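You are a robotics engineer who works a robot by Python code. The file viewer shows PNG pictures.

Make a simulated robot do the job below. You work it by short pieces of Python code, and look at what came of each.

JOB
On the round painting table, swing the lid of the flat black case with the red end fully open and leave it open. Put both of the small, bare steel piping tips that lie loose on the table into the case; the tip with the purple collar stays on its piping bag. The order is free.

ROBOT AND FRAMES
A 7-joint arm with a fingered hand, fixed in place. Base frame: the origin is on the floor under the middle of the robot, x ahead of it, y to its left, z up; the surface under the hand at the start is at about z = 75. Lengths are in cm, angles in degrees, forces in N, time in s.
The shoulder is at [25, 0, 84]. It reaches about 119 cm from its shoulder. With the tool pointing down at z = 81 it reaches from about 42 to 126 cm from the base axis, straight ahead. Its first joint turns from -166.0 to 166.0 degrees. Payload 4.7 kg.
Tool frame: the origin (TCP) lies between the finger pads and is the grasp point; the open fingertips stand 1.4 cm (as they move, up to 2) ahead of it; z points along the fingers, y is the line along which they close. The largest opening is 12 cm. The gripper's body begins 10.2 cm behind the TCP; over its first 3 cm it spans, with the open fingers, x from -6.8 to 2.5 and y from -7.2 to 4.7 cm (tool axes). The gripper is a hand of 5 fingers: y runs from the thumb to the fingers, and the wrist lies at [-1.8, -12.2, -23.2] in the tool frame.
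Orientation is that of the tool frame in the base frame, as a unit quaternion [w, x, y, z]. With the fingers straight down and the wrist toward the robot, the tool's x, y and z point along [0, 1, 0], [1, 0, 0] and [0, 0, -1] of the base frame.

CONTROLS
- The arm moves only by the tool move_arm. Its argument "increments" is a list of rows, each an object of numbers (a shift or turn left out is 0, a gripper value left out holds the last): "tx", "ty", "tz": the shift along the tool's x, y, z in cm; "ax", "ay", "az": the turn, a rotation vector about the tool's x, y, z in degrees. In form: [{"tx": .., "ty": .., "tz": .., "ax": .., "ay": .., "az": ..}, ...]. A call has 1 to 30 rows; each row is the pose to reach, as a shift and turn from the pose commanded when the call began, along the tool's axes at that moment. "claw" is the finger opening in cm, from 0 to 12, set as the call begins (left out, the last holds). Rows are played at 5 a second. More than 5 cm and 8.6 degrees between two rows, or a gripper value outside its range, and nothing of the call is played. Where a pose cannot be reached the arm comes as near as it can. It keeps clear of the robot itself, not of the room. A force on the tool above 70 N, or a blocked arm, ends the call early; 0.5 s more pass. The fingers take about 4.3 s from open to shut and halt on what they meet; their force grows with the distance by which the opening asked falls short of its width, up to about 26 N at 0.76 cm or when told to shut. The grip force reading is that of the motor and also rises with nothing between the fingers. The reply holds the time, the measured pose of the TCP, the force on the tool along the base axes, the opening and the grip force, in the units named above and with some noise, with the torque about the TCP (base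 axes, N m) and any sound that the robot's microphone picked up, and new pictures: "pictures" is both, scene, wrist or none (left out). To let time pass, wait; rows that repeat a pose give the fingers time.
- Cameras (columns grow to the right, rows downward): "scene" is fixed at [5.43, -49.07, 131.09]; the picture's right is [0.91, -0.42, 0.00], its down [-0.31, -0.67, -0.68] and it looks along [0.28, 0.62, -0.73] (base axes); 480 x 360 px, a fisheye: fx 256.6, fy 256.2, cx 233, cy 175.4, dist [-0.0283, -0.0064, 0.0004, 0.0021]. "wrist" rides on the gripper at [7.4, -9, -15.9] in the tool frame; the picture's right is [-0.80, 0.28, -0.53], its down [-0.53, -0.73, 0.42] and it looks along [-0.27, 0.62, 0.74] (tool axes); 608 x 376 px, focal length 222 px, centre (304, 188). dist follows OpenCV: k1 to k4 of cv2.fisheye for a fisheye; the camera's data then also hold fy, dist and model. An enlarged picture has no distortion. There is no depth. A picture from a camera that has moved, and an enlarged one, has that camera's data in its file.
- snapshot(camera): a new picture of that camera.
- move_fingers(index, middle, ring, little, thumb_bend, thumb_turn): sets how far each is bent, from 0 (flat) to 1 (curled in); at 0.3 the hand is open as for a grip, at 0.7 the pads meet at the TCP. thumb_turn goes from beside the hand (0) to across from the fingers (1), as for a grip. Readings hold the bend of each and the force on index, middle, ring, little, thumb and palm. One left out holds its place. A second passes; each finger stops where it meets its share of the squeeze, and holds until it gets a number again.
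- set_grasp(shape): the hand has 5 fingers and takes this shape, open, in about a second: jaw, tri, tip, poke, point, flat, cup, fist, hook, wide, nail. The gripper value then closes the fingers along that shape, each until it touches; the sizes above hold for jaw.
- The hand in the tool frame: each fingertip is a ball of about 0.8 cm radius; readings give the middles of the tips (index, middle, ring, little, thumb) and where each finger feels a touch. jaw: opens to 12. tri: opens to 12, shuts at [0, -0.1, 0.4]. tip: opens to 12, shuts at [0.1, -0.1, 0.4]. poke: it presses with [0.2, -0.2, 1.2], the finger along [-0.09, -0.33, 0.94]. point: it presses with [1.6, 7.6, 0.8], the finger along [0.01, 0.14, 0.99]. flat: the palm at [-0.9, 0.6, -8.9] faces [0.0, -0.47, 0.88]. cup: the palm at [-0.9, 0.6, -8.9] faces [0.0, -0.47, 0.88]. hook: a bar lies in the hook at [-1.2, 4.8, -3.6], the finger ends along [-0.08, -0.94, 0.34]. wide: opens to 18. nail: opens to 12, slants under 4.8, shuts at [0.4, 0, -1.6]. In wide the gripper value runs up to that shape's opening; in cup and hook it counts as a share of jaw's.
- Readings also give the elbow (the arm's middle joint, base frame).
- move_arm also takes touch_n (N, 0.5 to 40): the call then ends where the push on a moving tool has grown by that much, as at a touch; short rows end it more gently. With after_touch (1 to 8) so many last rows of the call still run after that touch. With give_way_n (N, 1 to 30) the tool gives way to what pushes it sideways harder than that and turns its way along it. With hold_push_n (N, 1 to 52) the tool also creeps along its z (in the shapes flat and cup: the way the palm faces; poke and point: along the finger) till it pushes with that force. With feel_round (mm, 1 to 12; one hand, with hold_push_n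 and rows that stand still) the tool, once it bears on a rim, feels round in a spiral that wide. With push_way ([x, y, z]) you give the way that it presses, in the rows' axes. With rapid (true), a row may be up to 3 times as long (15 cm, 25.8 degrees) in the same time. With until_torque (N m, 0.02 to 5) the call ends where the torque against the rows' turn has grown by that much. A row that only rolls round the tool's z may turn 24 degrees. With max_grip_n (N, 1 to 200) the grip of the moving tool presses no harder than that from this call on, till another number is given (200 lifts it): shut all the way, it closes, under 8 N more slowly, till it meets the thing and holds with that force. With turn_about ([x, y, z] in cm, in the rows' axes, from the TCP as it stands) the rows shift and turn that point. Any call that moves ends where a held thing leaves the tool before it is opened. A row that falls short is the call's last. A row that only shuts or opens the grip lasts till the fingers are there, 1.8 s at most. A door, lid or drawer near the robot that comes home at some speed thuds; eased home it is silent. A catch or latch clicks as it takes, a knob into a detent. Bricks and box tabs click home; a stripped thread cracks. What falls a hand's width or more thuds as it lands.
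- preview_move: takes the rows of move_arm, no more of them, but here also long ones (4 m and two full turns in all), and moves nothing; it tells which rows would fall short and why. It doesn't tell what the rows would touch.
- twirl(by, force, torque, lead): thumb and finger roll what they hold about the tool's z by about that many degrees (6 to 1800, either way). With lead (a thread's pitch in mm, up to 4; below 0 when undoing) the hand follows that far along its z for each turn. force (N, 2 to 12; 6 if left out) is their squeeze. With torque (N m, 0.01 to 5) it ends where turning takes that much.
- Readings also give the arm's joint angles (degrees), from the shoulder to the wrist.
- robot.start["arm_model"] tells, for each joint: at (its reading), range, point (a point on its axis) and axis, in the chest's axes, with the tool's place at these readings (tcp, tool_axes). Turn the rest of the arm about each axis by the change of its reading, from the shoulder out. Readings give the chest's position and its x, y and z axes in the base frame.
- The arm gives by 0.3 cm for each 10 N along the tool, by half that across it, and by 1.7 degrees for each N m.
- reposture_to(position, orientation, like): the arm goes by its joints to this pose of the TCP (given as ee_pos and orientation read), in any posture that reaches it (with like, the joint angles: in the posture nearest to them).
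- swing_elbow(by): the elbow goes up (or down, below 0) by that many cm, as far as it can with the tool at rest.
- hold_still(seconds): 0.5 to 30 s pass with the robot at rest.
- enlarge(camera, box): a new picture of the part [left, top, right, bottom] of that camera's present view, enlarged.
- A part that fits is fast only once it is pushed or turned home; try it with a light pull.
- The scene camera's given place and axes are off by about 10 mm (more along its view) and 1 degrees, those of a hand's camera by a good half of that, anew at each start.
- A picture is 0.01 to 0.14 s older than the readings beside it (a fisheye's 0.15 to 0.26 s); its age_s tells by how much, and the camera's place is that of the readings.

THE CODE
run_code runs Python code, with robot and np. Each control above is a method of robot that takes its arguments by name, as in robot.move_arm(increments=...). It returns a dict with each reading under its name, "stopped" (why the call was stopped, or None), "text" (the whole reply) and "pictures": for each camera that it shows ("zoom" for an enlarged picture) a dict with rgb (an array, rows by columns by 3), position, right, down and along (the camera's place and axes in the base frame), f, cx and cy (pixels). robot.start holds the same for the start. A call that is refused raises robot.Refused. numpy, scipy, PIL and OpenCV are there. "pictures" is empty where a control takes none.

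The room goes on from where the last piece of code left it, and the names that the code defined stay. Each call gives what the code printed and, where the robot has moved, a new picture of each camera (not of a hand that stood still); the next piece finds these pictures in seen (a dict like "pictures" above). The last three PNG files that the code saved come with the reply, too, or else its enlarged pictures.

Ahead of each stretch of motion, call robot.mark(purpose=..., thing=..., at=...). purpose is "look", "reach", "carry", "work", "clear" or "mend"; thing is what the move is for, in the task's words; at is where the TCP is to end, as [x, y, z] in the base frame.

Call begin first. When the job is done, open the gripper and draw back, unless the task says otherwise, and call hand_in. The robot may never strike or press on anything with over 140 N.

Request:
begin()

```text
The code runs in /workdir/runs/start0.
time: 0.0
ee_pos: [9.91, 51.02, 100.32]
orientation: [0.0, 0.707, 0.707, -0.001]
force: [0.0, -0.2, -0.2]
torque: [0.0, -0.02, 0.03]
grip_width: 11.96
finger_force: 0.1
shape: jaw
bend: [0.3, 0.3, 0.3, 0.3, 0.3, 0.97]
finger forces: [0.0, 0.0, 0.0, 0.0, 0.1, 0.0]
fingertips: [[0.7, 6.8, 0.47], [-1.36, 6.82, 0.54], [-3.34, 6.92, -0.05], [-5.09, 6.67, -2.15], [-0.01, -6.93, 0.35]]
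joint angles: [-119.1, 9.8, 2.4, 93.2, -31.8, 94.0, 122.4]
elbow: [18.35, 11.9, 130.92]
chest position: [24.92, 0.1, 84.01]
chest axes: [[1.0, 0.0, -0.0001], [0.0, 1.0, -0.0001], [0.0001, 0.0001, 1.0]]
at 0 s; pictures: scene, wrist
```

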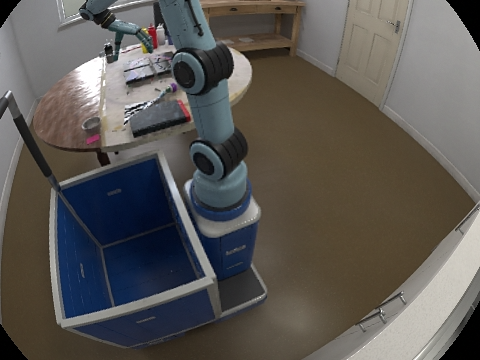

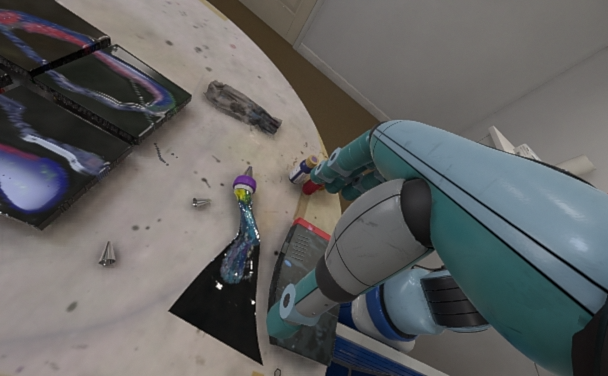

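```python
import numpy as np, json
from PIL import Image
s=robot.start
for k,v in s.items():
    if k not in('pictures','text'): print(k,v)
for c,p in s['pictures'].items():
    print(c,{k:v for k,v in p.items() if k!='rgb'})
r=robot.enlarge(camera='scene',box=[90,60,210,150])
print({k:v for k,v in r['pictures']['zoom'].items() if k!='rgb'}, r['pictures']['zoom']['rgb'].shape)
r=robot.enlarge(camera='scene',box=[20,0,260,180])
r=robot.enlarge(camera='wrist',box=[160,140,400,376])
```

```text
stopped None
time 0.0
ee_pos [9.91, 51.02, 100.32]
orientation [0.0, 0.707, 0.707, -0.001]
force [0.0, -0.2, -0.2]
torque [0.0, -0.02, 0.03]
grip_width 11.96
finger_force 0.1
shape jaw
bend [0.3, 0.3, 0.3, 0.3, 0.3, 0.97]
finger forces [0.0, 0.0, 0.0, 0.0, 0.1, 0.0]
fingertips [[0.7, 6.8, 0.47], [-1.36, 6.82, 0.54], [-3.34, 6.92, -0.05], [-5.09, 6.67, -2.15], [-0.01, -6.93, 0.35]]
joint angles [-119.1, 9.8, 2.4, 93.2, -31.8, 94.0, 122.4]
elbow [18.35, 11.9, 130.92]
chest position [24.92, 0.1, 84.01]
chest axes [[1.0, 0.0, -0.0001], [0.0, 1.0, -0.0001], [0.0001, 0.0001, 1.0]]
arm_model {'at': [-119.05, 9.79, 2.44, 93.2, -31.82, 93.97, 122.36], 'range': [[-164.0, 164.0], [-84.0, 118.0], [-26.0, 95.0], [2.0, 147.0], [-164.0, 164.0], [-115.0, 115.0], [-172.0, 172.0]], 'point': [[0.0, -0.01, -15.99], [0.0, -0.01, 0.01], [-2.02, 3.61, 24.03], [-6.55, 11.76, 46.96], [-13.57, 24.4, 47.38], [-27.34, 49.18, 39.56], [-23.13, 49.18, 33.97]], 'axis': [[0.0001, 0.0001, -1.0], [-0.8742, -0.4856, -0.0001], [-0.8742, -0.4856, -0.0001], [-0.8742, -0.4856, -0.0001], [-0.4681, 0.8427, -0.2659], [-0.6746, -0.5352, -0.5084], [0.6018, 0.0001, -0.7986]], 'slides': [False, False, False, False, False, False, False], 'tcp': [-15.09, 50.97, 16.33], 'tool_axes': [[0.0, 1.0, 0.0001], [1.0, 0.0, 0.0], [0.0, 0.0001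, -1.0]]}
scene {'position': array([  5.43, -49.07, 131.09]), 'right': array([ 0.9085, -0.4179,  0.    ]), 'down': array([-0.307 , -0.6675, -0.6783]), 'along': array([ 0.2835,  0.6163, -0.7348]), 'f': 256.6, 'cx': 233.0, 'cy': 175.4, 'fy': 256.2, 'dist': array([-0.0283, -0.0064,  0.0004,  0.0021]), 'model': 'fisheye', 'age_s': 0.243}
wrist {'position': array([  0.94,  58.5 , 116.23]), 'right': array([ 0.2799, -0.803 ,  0.5261]), 'down': array([-0.7331, -0.5326, -0.423 ]), 'along': array([ 0.6199, -0.2673, -0.7378]), 'f': 222.3, 'cx': 304.0, 'cy': 188.0, 'age_s': 0.113}
{'position': array([  5.43, -49.07, 131.09]), 'right': array([ 0.9085, -0.4179,  0.    ]), 'down': array([-0.307 , -0.6675, -0.6783]), 'along': array([ 0.2835,  0.6163, -0.7348]), 'f': 795.0, 'cx': 551.4, 'cy': 502.6, 'age_s': 0.243} (480, 480, 3)
at 0 s; pictures: 002_zoom.png, 003_zoom.png, 004_zoom.png
```

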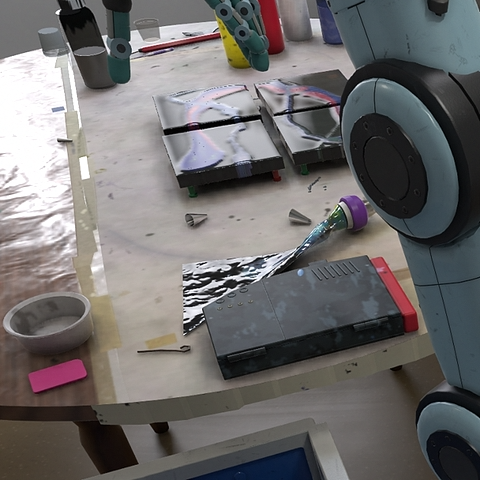

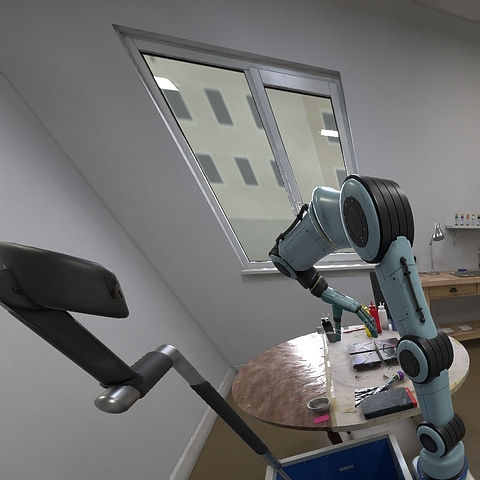

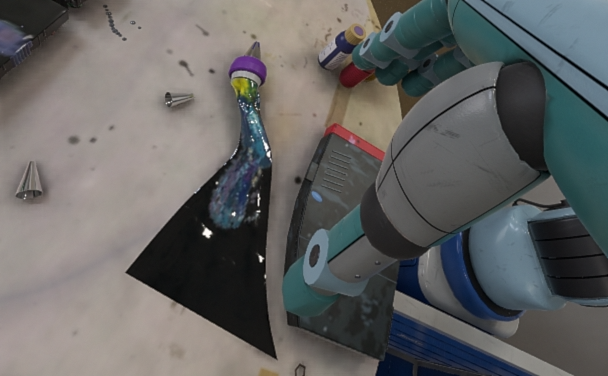

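```python
Z={}
def zoom(cam,box,name=None,scale=2):
    r=robot.enlarge(camera=cam,box=box); p=r['pictures']['zoom']
    if name:
        Z[name]=p
        im=Image.fromarray(p['rgb']); im=im.resize((im.width*scale,im.height*scale),Image.LANCZOS); im.save(name+'.png')
    print(name,{k:v for k,v in p.items() if k!='rgb'},p['rgb'].shape)
    return p
zoom('scene',[120,85,200,145],'s1')
zoom('scene',[120,70,180,115],'s2')
zoom('wrist',[240,200,380,376],'w1')
```

```text
s1 {'position': array([  5.43, -49.07, 131.09]), 'right': array([ 0.9085, -0.4179,  0.    ]), 'down': array([-0.307 , -0.6675, -0.6783]), 'along': array([ 0.2835,  0.6163, -0.7348]), 'f': 1297.0, 'cx': 648.5, 'cy': 577.7, 'age_s': 0.243} (480, 480, 3)
s2 {'position': array([  5.43, -49.07, 131.09]), 'right': array([ 0.9085, -0.4179,  0.    ]), 'down': array([-0.307 , -0.6675, -0.6783]), 'along': array([ 0.2835,  0.6163, -0.7348]), 'f': 1623.6, 'cx': 828.0, 'cy': 825.4, 'age_s': 0.243} (480, 480, 3)
w1 {'position': array([  0.94,  58.5 , 116.23]), 'right': array([ 0.2799, -0.803 ,  0.5261]), 'down': array([-0.7331, -0.5326, -0.423 ]), 'along': array([ 0.6199, -0.2673, -0.7378]), 'f': 474.9, 'cx': 291.2, 'cy': -25.6, 'age_s': 0.113} (376, 608, 3)
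at 0 s; pictures: s1.png, s2.png, w1.png
```

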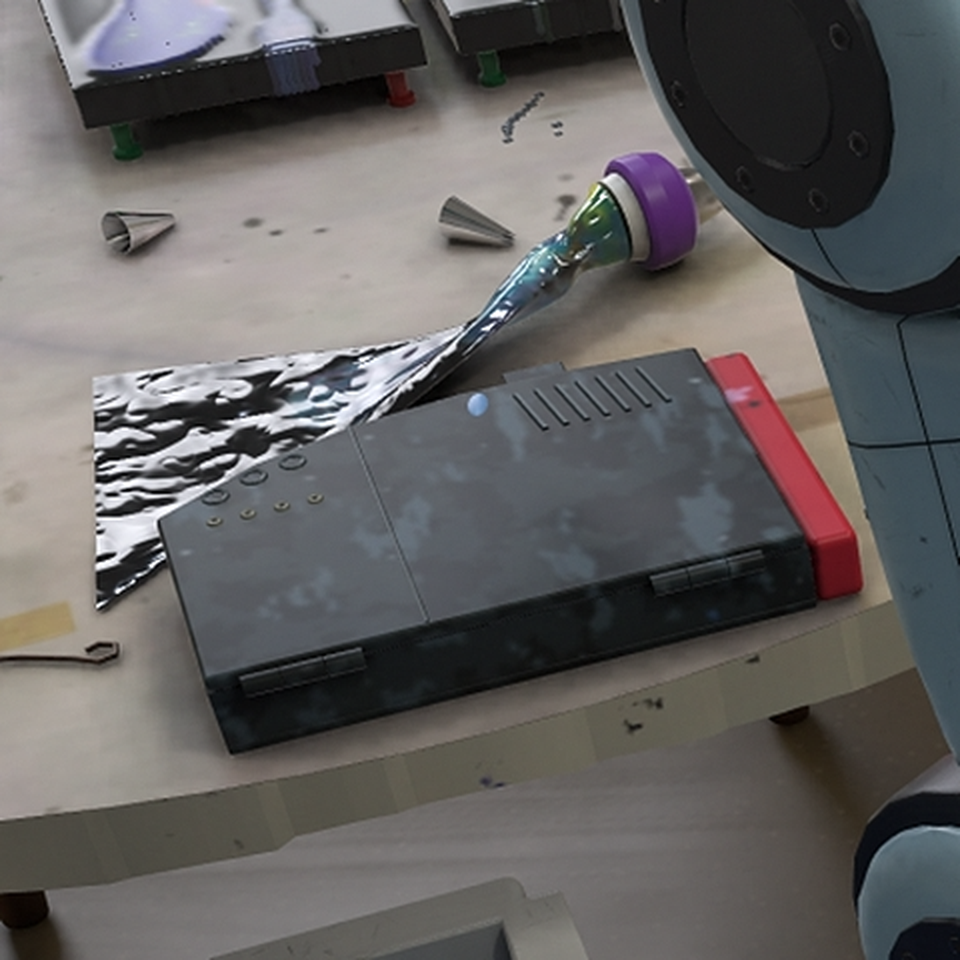

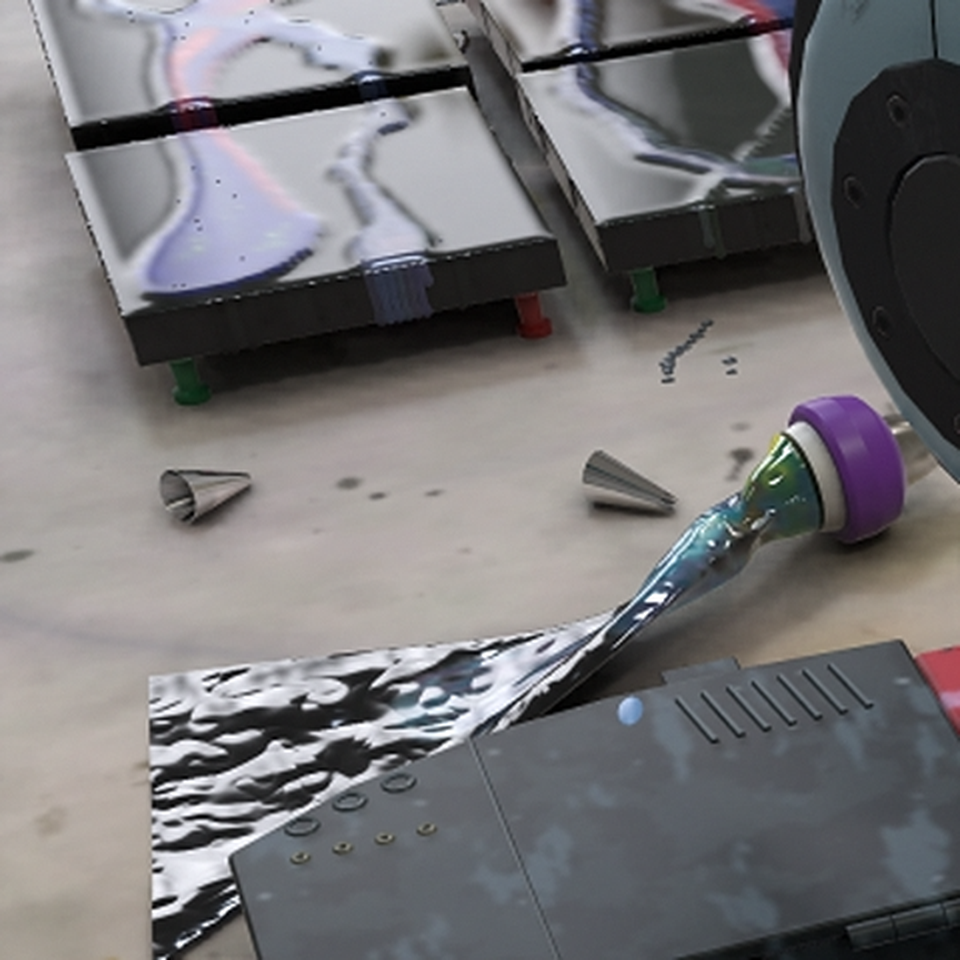

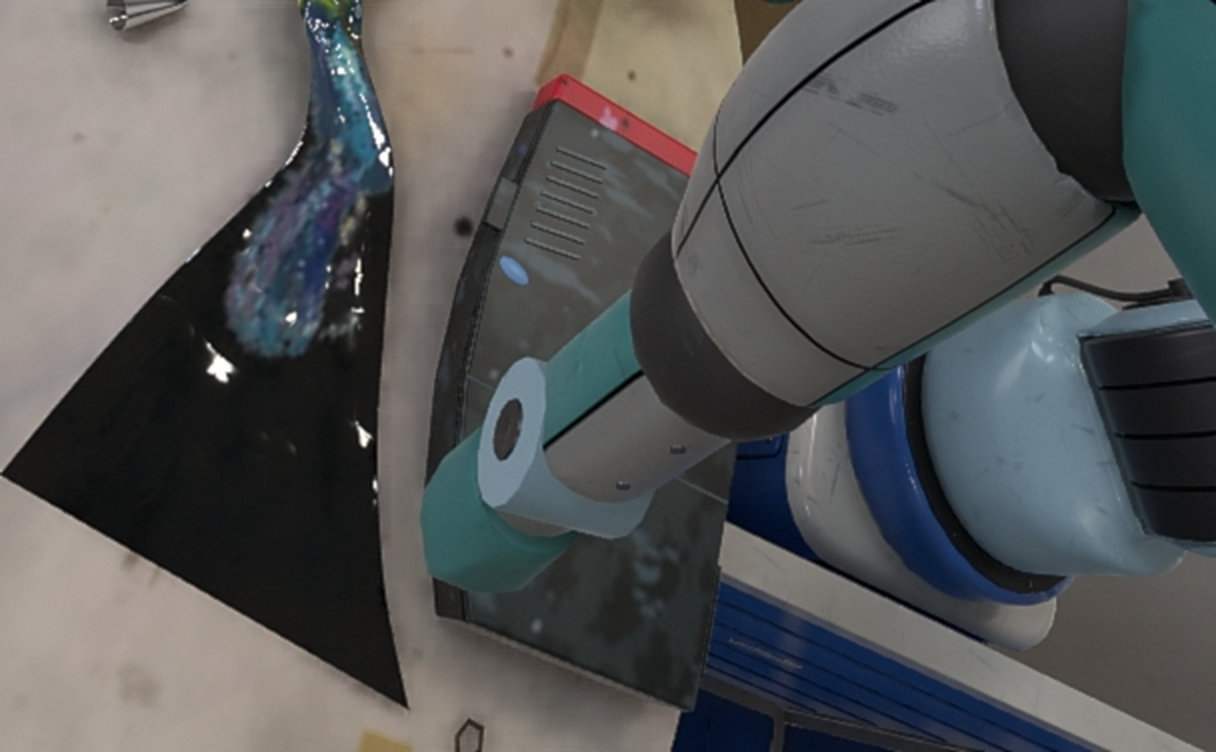

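```python
zoom('wrist',[265,210,335,270],'w2')
zoom('wrist',[80,180,230,280],'w3')
zoom('scene',[150,92,195,126],'s3')
def ray(p,u,v,sc=1):
    u=(u+0.5)/sc-0.5; v=(v+0.5)/sc-0.5
    d=p['right']*(u-p['cx'])/p['f']+p['down']*(v-p['cy'])/p['f']+p['along']
    return np.array(p['position'],float), d/np.linalg.norm(d)
def onz(p,u,v,z,sc=1):
    o,d=ray(p,u,v,sc); return o+d*(z-o[2])/d[2]
def tri(*rays):
    A=np.zeros((3,3));b=np.zeros(3)
    for o,d in rays:
        M=np.eye(3)-np.outer(d,d);A+=M;b+=M@o
    x=np.linalg.solve(A,b)
    return x,[float(np.linalg.norm(np.cross(x-o,d))) for o,d in rays]
def proj(p,X,sc=1):
    X=np.array(X,float)-p['position']; z=X@p['along']
    return np.array([(p['cx']+p['f']*(X@p['right'])/z+.5)*sc-.5,(p['cy']+p['f']*(X@p['down'])/z+.5)*sc-.5])
np.set_printoptions(precision=2,suppress=True)
pairs={'bagcorner1':((93,377),(2,473)),'bagcorner2':((97,611),(408,709)),'blue':((478,404),(514,270)),'lidFL':((160,522),(466,620)),'lidNL':((207,680),(694,711)),'lidFR':((694,348),(556,100)),'redFR':((745,353),(566,75)),'hook':((118,650),(470,720))}
for k,(a,b) in pairs.items():
    print(k,tri(ray(Z['s1'],*a,2),ray(Z['w1'],*b,2)))
```

```text
w2 {'position': array([  0.94,  58.5 , 116.23]), 'right': array([ 0.2799, -0.803 ,  0.5261]), 'down': array([-0.7331, -0.5326, -0.423 ]), 'along': array([ 0.6199, -0.2673, -0.7378]), 'f': 1393.1, 'cx': 329.1, 'cy': -137.9, 'age_s': 0.113} (376, 608, 3)
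w3 {'position': array([  0.94,  58.5 , 116.23]), 'right': array([ 0.2799, -0.803 ,  0.5261]), 'down': array([-0.7331, -0.5326, -0.423 ]), 'along': array([ 0.6199, -0.2673, -0.7378]), 'f': 835.8, 'cx': 864.2, 'cy': 30.1, 'age_s': 0.113} (376, 608, 3)
s3 {'position': array([  5.43, -49.07, 131.09]), 'right': array([ 0.9085, -0.4179,  0.    ]), 'down': array([-0.307 , -0.6675, -0.6783]), 'along': array([ 0.2835,  0.6163, -0.7348]), 'f': 1790.6, 'cx': 689.5, 'cy': 732.4, 'age_s': 0.243} (480, 480, 3)
bagcorner1 (array([ 1.48, 56.26, 75.8 ]), [0.8569804326565454, 0.8569804326565461])
bagcorner2 (array([-0.51, 39.63, 75.78]), [0.8274813023337082, 0.827481302333708])
blue (array([14.45, 42.73, 78.91]), [0.7402612493743324, 0.7402612493743378])
lidFL (array([ 2.5 , 39.85, 78.58]), [0.7547292380141148, 0.7547292380141141])
lidNL (array([ 2.57, 29.38, 78.77]), [0.7549855358783061, 0.7549855358783066])
lidFR (array([22.83, 43.53, 78.82]), [0.6321695064747622, 0.632169506474767])
redFR (array([24.68, 43.27, 78.29]), [0.6147373212029017, 0.6147373212029029])
hook (array([-0.16, 37.03, 75.69]), [0.8142378453696435, 0.8142378453696436])
at 0 s; pictures: w2.png, w3.png, s3.png
```

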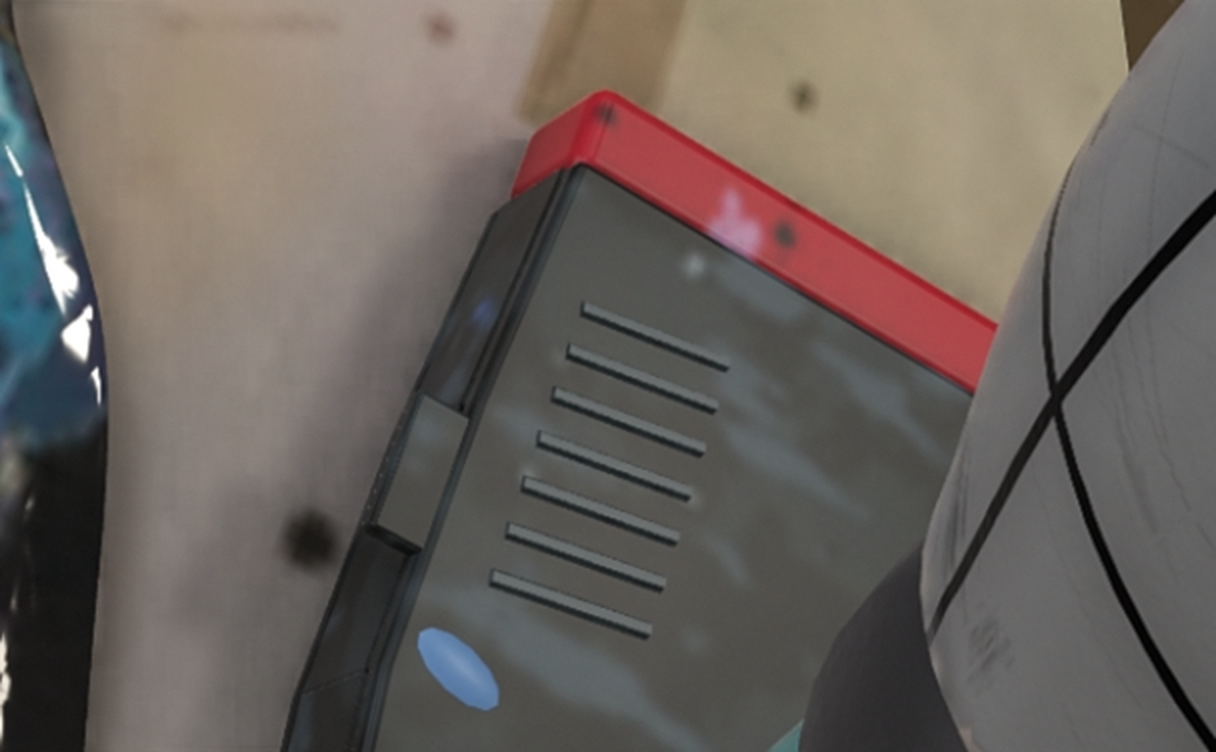

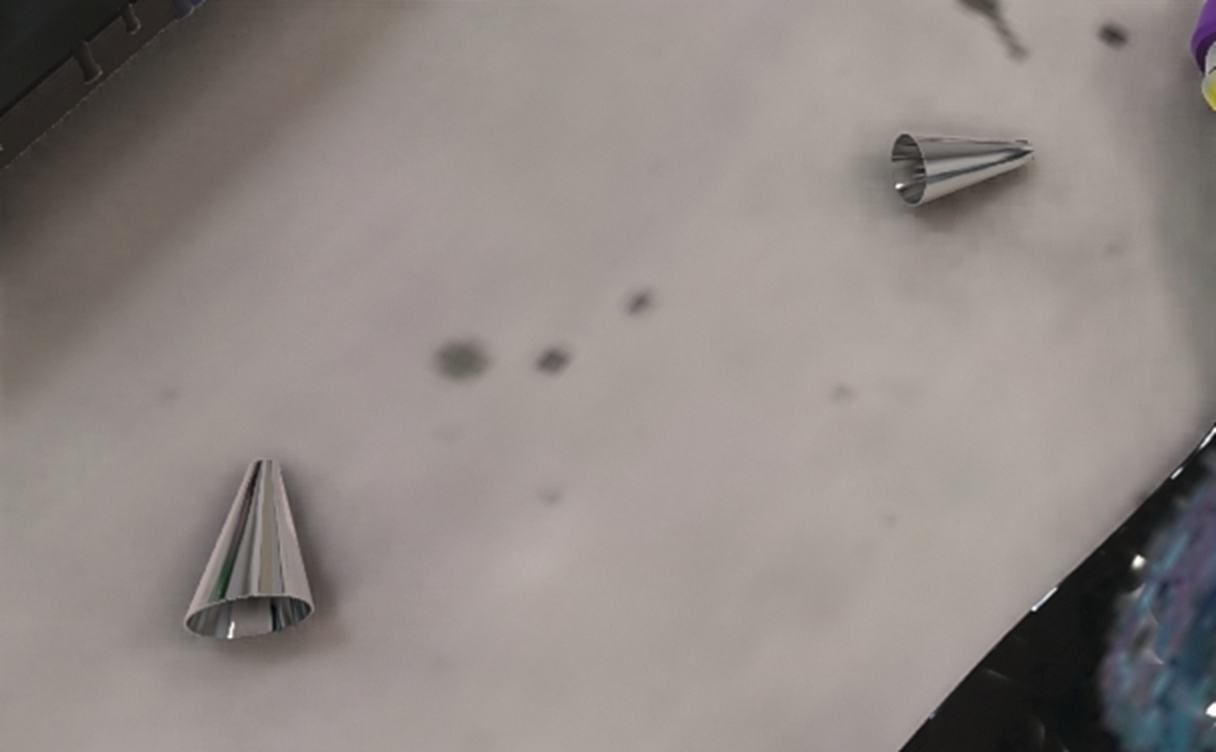

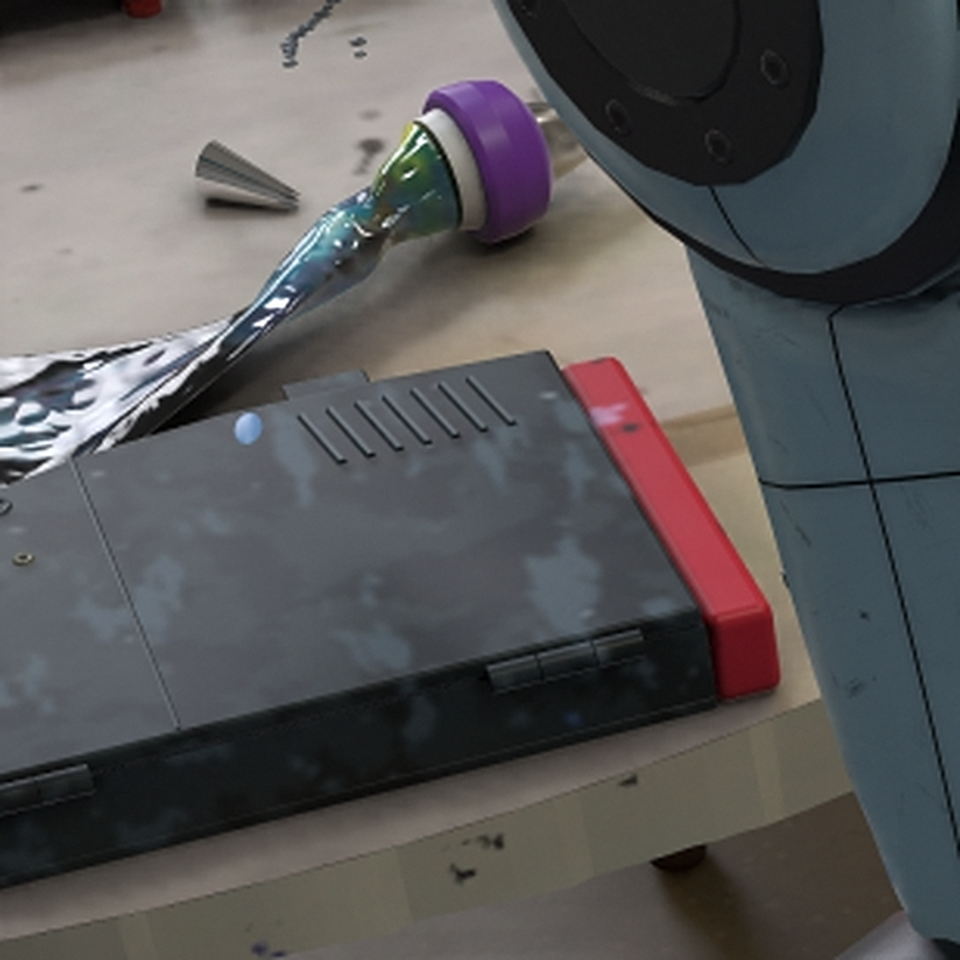

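```python
import cv2
from scipy.spatial.transform import Rotation as Rot
def q2R(q): return Rot.from_quat([q[1],q[2],q[3],q[0]]).as_matrix()
def R2q(R):
    q=Rot.from_matrix(R).as_quat(); return [q[3],q[0],q[1],q[2]]
def hires_wrist(k=3,box=(0,0,608,376)):
    f=222.3*k; W=608*k;H=376*k; cx=304*k; cy=188*k
    out=np.zeros((H,W,3),np.uint8)
    for i in range(k):
        for j in range(k):
            b=[608*i/k,376*j/k,608*(i+1)/k,376*(j+1)/k]
            if b[2]<=box[0] or b[0]>=box[2] or b[3]<=box[1] or b[1]>=box[3]: continue
            b=[max(0,int(b[0])-2),max(0,int(b[1])-2),min(608,int(b[2])+3),min(376,int(b[3])+3)]
            p=robot.enlarge(camera='wrist',box=b)['pictures']['zoom']
            s=f/p['f']
            # continuous coords (pixel centre = +0.5)
            M=np.array([[s,0,cx-s*p['cx']+0.5*s-0.5],[0,s,cy-s*p['cy']+0.5*s-0.5]])
            w=cv2.warpAffine(p['rgb'],M,(W,H),flags=cv2.INTER_CUBIC,borderMode=cv2.BORDER_REPLICATE)
            m=cv2.warpAffine(np.ones(p['rgb'].shape[:2],np.uint8),M,(W,H),flags=cv2.INTER_NEAREST)>0
            out[m]=w[m]
    q=dict(p); q.update(rgb=out,f=f,cx=cx,cy=cy); return q
def ray(p,u,v,sc=1):
    u=(u+0.5)/sc; v=(v+0.5)/sc
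    d=p['right']*(u-p['cx'])/p['f']+p['down']*(v-p['cy'])/p['f']+p['along']
    return np.array(p['position'],float), d/np.linalg.norm(d)
def proj(p,X,sc=1):
    X=np.array(X,float)-p['position']; z=X@p['along']
    return np.stack([(p['cx']+p['f']*(X@p['right'])/z)*sc-.5,(p['cy']+p['f']*(X@p['down'])/z)*sc-.5],-1)
def ortho(p,z,x0=-10,x1=40,y0=22,y1=82,ppc=16,grid=True):
    xs=x0+(np.arange(int((x1-x0)*ppc))+.5)/ppc; ys=y1-(np.arange(int((y1-y0)*ppc))+.5)/ppc
    X,Y=np.meshgrid(xs,ys); P=np.stack([X,Y,np.full_like(X,z)],-1)
    uv=proj(p,P).astype(np.float32)
    uv[((P-p['position'])@p['along'])<=0]=-10
    im=cv2.remap(p['rgb'],uv[...,0],uv[...,1],cv2.INTER_CUBIC)
    if grid:
        st=5 if (x1-x0)>15 else 1
        ov=im.copy()
        for x in range(int(np.ceil(x0/st))*st,int(x1)+1,st):
            u=int((x-x0)*ppc); cv2.line(ov,(u,0),(u,im.shape[0]),(0,255,0),1); cv2.putText(im,str(x),(u+2,12),0,0.45,(255,255,0),1); cv2.putText(ov,str(x),(u+2,12),0,0.45,(255,255,0),1)
        for y in range(int(np.ceil(y0/st))*st,int(y1)+1,st):
            v=int((y1-y)*ppc); cv2.line(ov,(0,v),(im.shape[1],v),(0,255,0),1); cv2.putText(im,str(y),(2,v-2),0,0.45,(255,255,0),1); cv2.putText(ov,str(y),(2,v-2),0,0.45,(255,255,0),1)
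        im=cv2.addWeighted(im,0.7,ov,0.3,0)
    return im
def save(im,name): Image.fromarray(im).save(name+'.png')
V={}
V['w0']=hires_wrist(3); V['w0']['ee']=(np.array(s['ee_pos']),q2R(s['orientation']))
V['s0']=robot.enlarge(camera='scene',box=[112,72,198,142])['pictures']['zoom']
save(V['w0']['rgb'],'w0h')
save(np.hstack([ortho(V['w0'],75.3),ortho(V['s0'],75.3)]),'o0')
```

```text
at 0 s; pictures: w0h.png, o0.png
```

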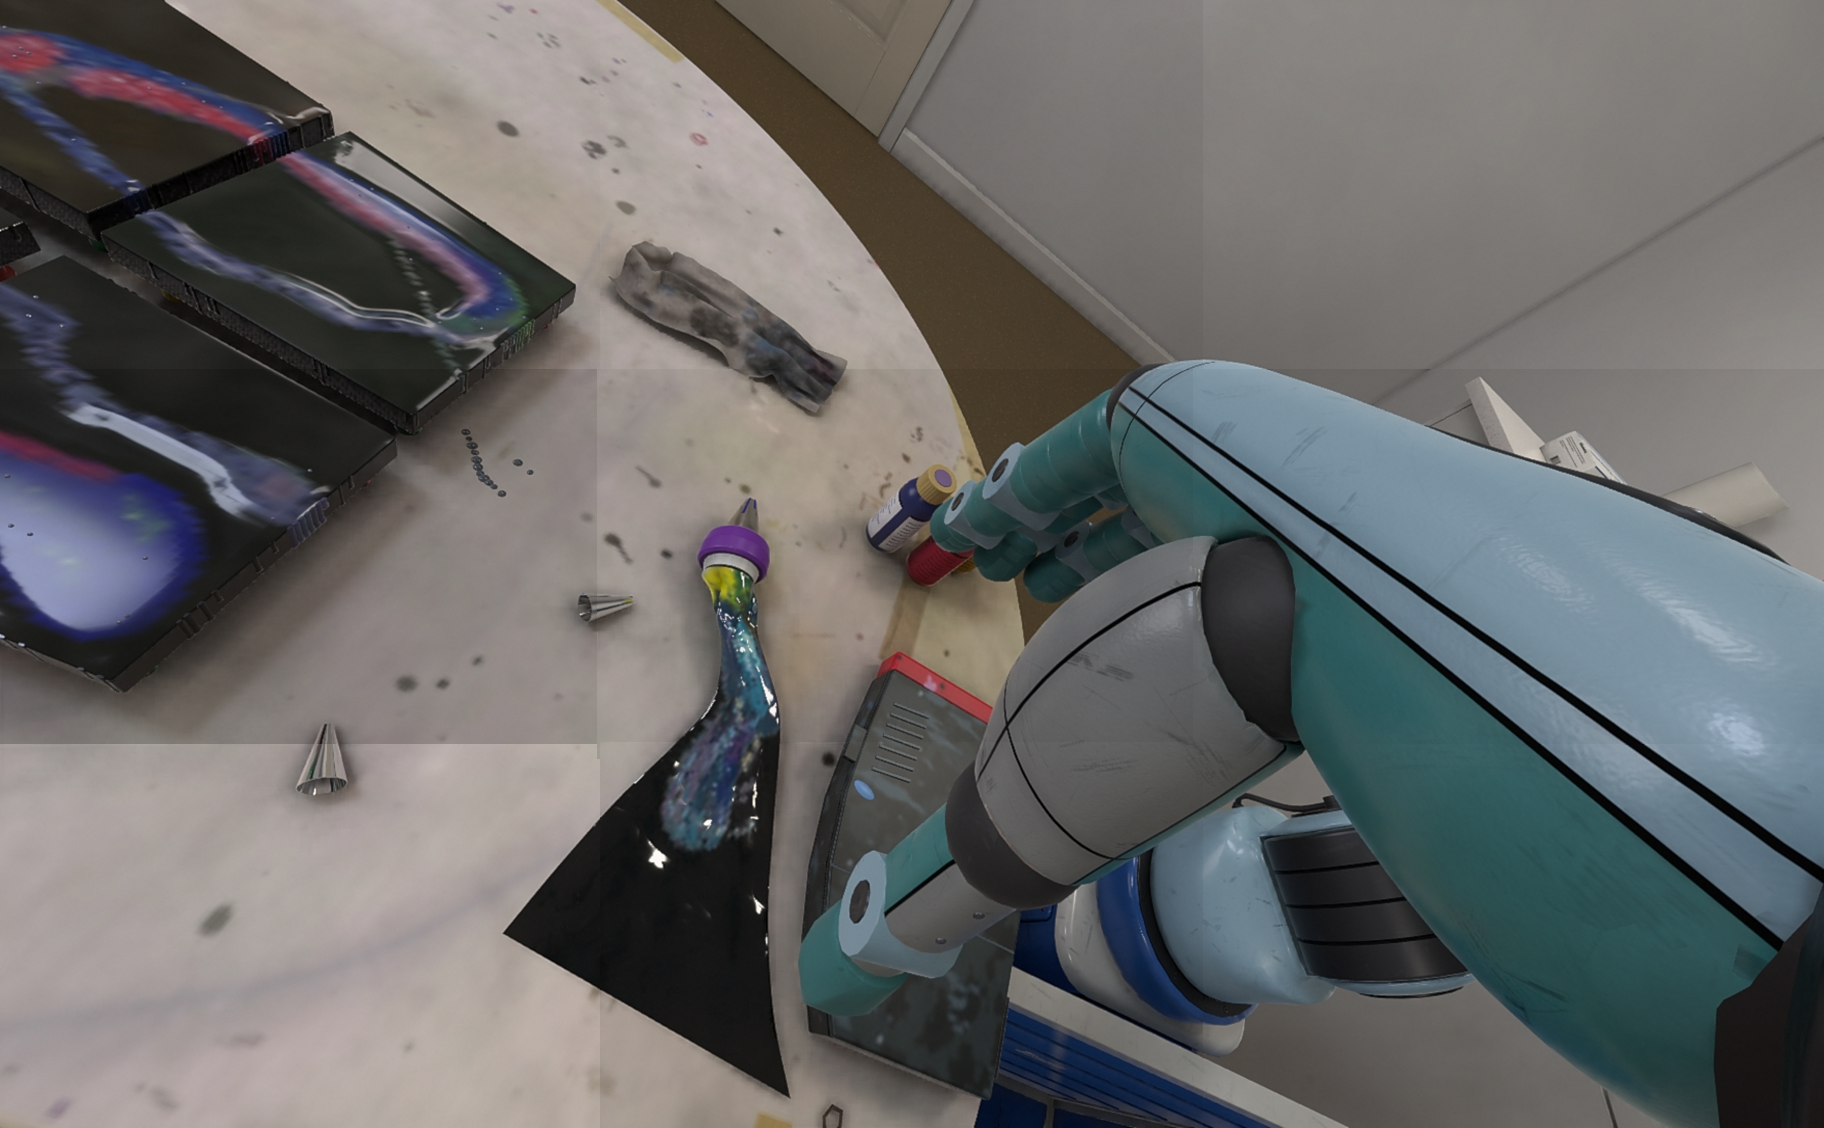

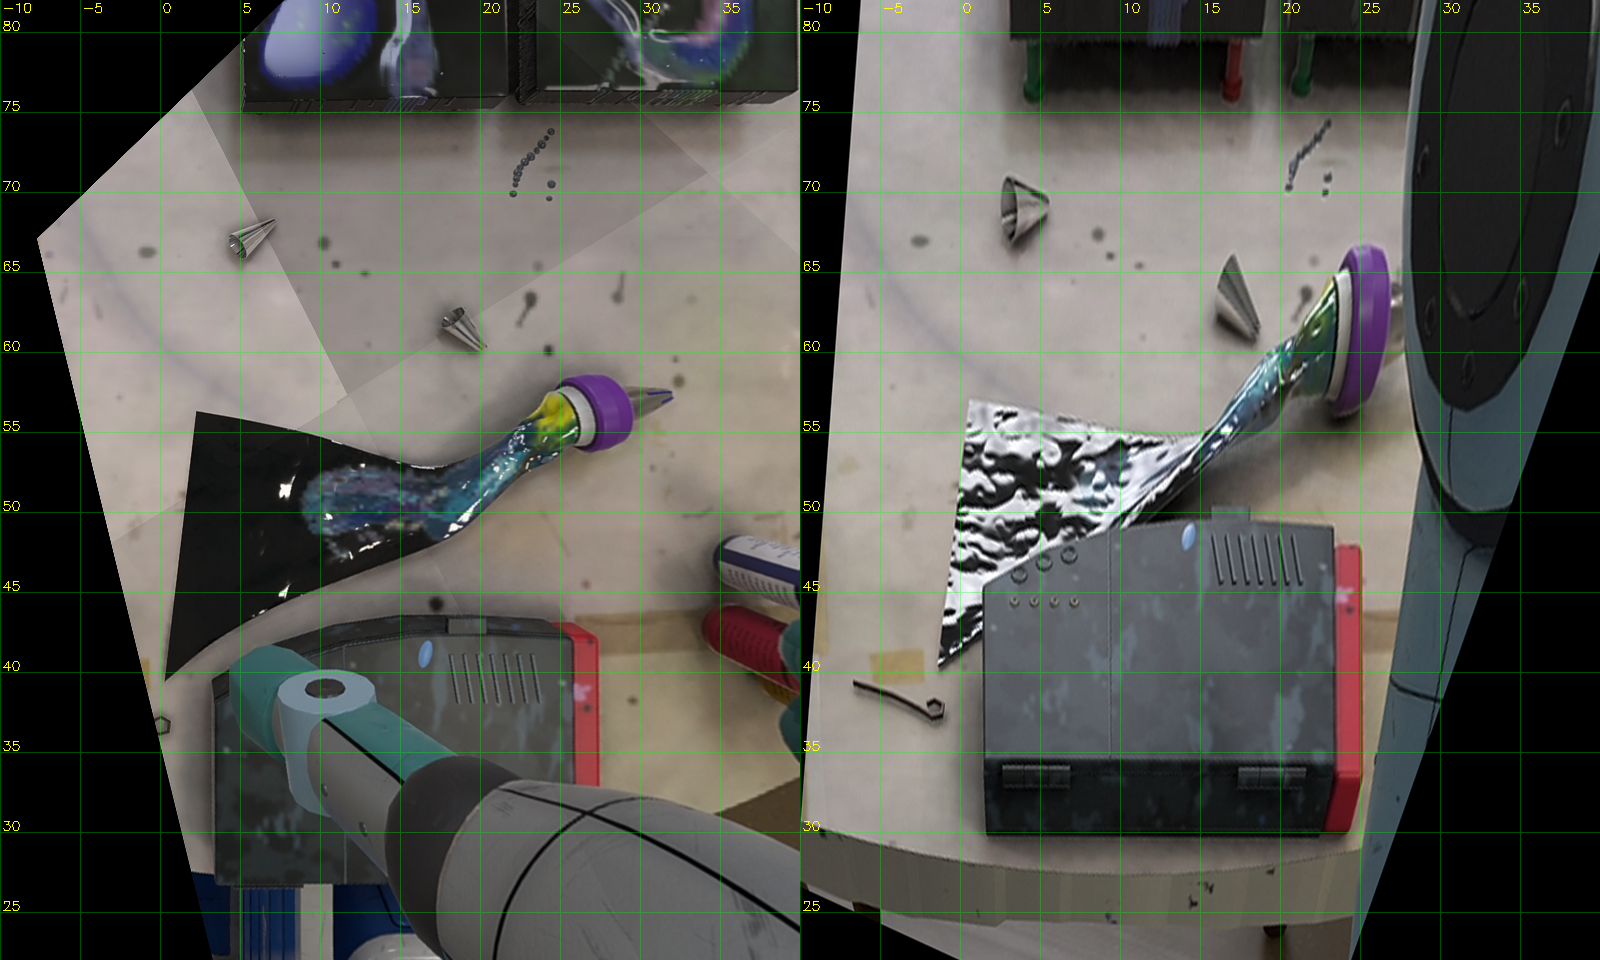

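```python
from scipy.spatial.transform import Slerp
def Rtool(yaw,tilt=0,roll=0):
    # yaw: direction of tool y in base xy (deg); tilt>0: tool z leans toward -tool y (horizontal)
    y=np.array([np.cos(np.radians(yaw)),np.sin(np.radians(yaw)),0]); z=np.array([0,0,-1.]); x=np.cross(y,z)
    R=np.stack([x,y,z],1)
    return R@Rot.from_euler('x',tilt,degrees=True).as_matrix()@Rot.from_euler('y',roll,degrees=True).as_matrix()
print(Rtool(90,35))
CMD=[np.array(s['ee_pos'],float),q2R(s['orientation'])]
def rows_from(poses):
    p0,R0=CMD; rows=[]
    for p,R in poses:
        t=R0.T@(np.array(p)-p0); a=Rot.from_matrix(R0.T@R).as_rotvec(degrees=True)
        rows.append(dict(tx=float(t[0]),ty=float(t[1]),tz=float(t[2]),ax=float(a[0]),ay=float(a[1]),az=float(a[2])))
    return rows
H=np.array([18,29.3,78.0])
poses=[([16,48,90],Rtool(90,35))]
for th,tl in [(0,35),(30,30),(60,20),(90,10),(120,0),(140,-10),(160,-20)]:
    p=H+13.5*np.array([0,np.cos(np.radians(th+8)),np.sin(np.radians(th+8))]); poses.append((p,Rtool(90,tl)))
r=robot.preview_move(increments=rows_from(poses)); print(r)
```

```text
[[-1.    0.   -0.  ]
 [ 0.    0.82 -0.57]
 [ 0.   -0.57 -0.82]]
{'stopped': None, 'text': 'would fall short: row 8 (row 8: joint 1, 4 at its end (1 is at the shoulder); short by 4.5 cm and 10.0 degrees; no clear posture reaches the last pose from here; it does with the tool turned by [-15.0, 0.0, 0.0] degrees about the base axes)\nfingertips at the last pose, as now bent (base frame): [[17.3, 22.6, 82.7], [19.3, 22.6, 82.6], [21.3, 22.6, 83.1], [23.1, 21.6, 85.1], [18.0, 9.7, 78.1]]', 'would fall short': 'row 8 (row 8: joint 1, 4 at its end (1 is at the shoulder); short by 4.5 cm and 10.0 degrees; no clear posture reaches the last pose from here; it does with the tool turned by [-15.0, 0.0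, 0.0] degrees about the base axes)', 'fingertips at the last pose, as now bent (base frame)': [[17.3, 22.6, 82.7], [19.3, 22.6, 82.6], [21.3, 22.6, 83.1], [23.1, 21.6, 85.1], [18.0, 9.7, 78.1]], 'pictures': {}}
at 0 s; pictures: scene, wrist
```

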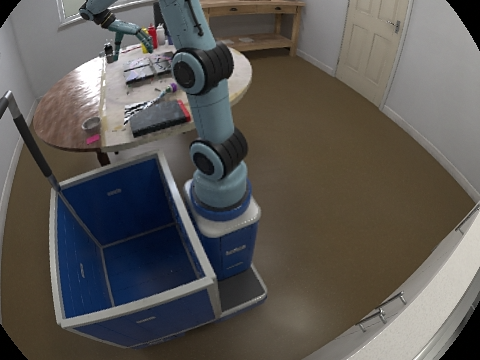

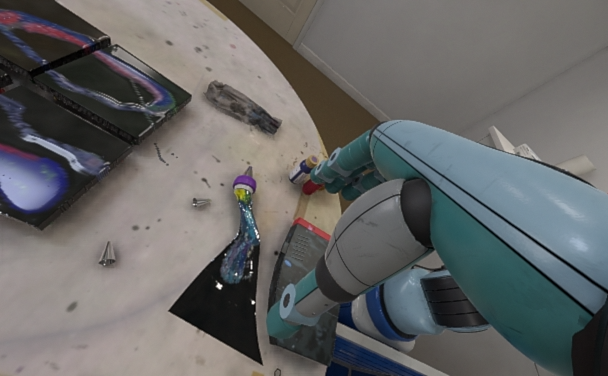

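```python
LAST=[None]
def show(r,keys=('stopped','time','ee_pos','orientation','force','torque','grip_width','finger_force','bend','finger forces','fingertips','joint angles')):
    print(r['text'])
def interp(a,b,step=2.5,ang=6.5,ease=True,n=None):
    (p0,R0),(p1,R1)=a,b; p0=np.array(p0,float);p1=np.array(p1,float)
    d=np.linalg.norm(p1-p0); rv=Rot.from_matrix(R0.T@R1).as_rotvec(); an=np.degrees(np.linalg.norm(rv))
    if n is None: n=max(1,int(np.ceil(max(d/step,an/ang)*(1.25 if ease else 1))))
    out=[]
    for i in range(1,n+1):
        t=i/n
        if ease: t=0.5*t+0.5*(3*t*t-2*t**3)
        out.append((p0+(p1-p0)*t,R0@Rot.from_rotvec(rv*t).as_matrix()))
    return out
def play(poses,quiet=False,**kw):
    r=robot.move_arm(increments=rows_from(poses),**kw); LAST[0]=r
    if r['stopped'] is None and 'hold_push_n' not in kw and 'give_way_n' not in kw:
        CMD[0],CMD[1]=np.array(poses[-1][0],float),poses[-1][1]
    else:
        CMD[0],CMD[1]=np.array(r['ee_pos'],float),q2R(r['orientation'])
    if not quiet: show(r)
    return r
def goto(p,R,step=2.5,ang=6.5,ease=True,n=None,**kw):
    return play(interp(CMD,(p,R),step,ang,ease,n),**kw)
def tips(r=None):
    r=r or LAST[0]; return np.array(r['ee_pos'])+np.array(r['fingertips'])@q2R(r['orientation']).T
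def grab(name,k=3,box=(0,0,608,376)):
    V[name]=hires_wrist(k,box); r=LAST[0]; V[name]['ee']=(np.array(r['ee_pos']),q2R(r['orientation'])); return V[name]
robot.mark(purpose='reach',thing='lid of the black case',at=[17.5,42,79])
r=robot.set_grasp(shape='nail'); show(r)
r=goto([14.5,47,92],Rtool(65,22),claw=4.0)
grab('w1'); save(V['w1']['rgb'],'w1h')
V['s1']=zoom('scene',[100,30,210,140],'s1b')
```

```text
time: 0.9
ee_pos: [9.9, 51.01, 100.33]
orientation: [0.0, 0.707, 0.707, -0.001]
force: [0.3, -0.7, -0.1]
torque: [-0.01, -0.02, -0.04]
grip_width: 11.58
finger_force: 0.2
shape: nail
bend: [0.32, 0.9, 0.94, 0.93, 0.31, 0.97]
finger forces: [0.0, 0.1, 0.1, 0.0, 0.0, 0.1]
fingertips: [[-0.04, 6.38, 0.42], [-1.05, -0.48, -5.03], [-2.99, -0.9, -6.43], [-4.39, -1.19, -6.69], [-0.01, -6.95, 0.22]]
joint angles: [-119.1, 9.8, 2.4, 93.2, -31.8, 94.0, 122.4]
elbow: [18.49, 11.69, 130.85]
chest position: [24.91, 0.1, 84.01]
chest axes: [[1.0, 0.0, -0.0001], [0.0, 1.0, -0.0001], [0.0001, 0.0001, 1.0]]
time: 4.3
ee_pos: [14.57, 47.0, 91.88]
orientation: [-0.042, 0.213, 0.959, -0.184]
force: [0.3, 0.3, -0.2]
torque: [0.02, 0.02, -0.03]
grip_width: 4.0
finger_force: 0.1
shape: nail
bend: [0.67, 0.93, 0.95, 0.96, 0.48, 1.0]
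finger forces: [0.0, 0.0, 0.1, 0.1, 0.1, 0.0]
fingertips: [[0.2, 2.92, -1.44], [-1.14, -0.54, -5.59], [-3.0, -0.77, -6.56], [-4.3, -1.06, -7.34], [0.17, -2.88, -1.62]]
joint angles: [-103.0, -4.1, 7.1, 111.9, -11.7, 53.5, 44.2]
elbow: [23.92, 3.75, 132.26]
joints allow a turn about the tool's z of: [110.0, -180.0]
chest position: [24.92, 0.1, 84.01]
chest axes: [[1.0, 0.0, -0.0001], [0.0, 1.0, -0.0001], [0.0001, 0.0001, 1.0]]
s1b {'position': array([  5.43, -49.07, 131.09]), 'right': array([ 0.91, -0.42,  0.  ]), 'down': array([-0.31, -0.67, -0.68]), 'along': array([ 0.28,  0.62, -0.73]), 'f': 804.7, 'cx': 546.6, 'cy': 592.0, 'age_s': 0.236} (480, 480, 3)
at 4 s; pictures: scene, wrist, w1h.png, s1b.png
```

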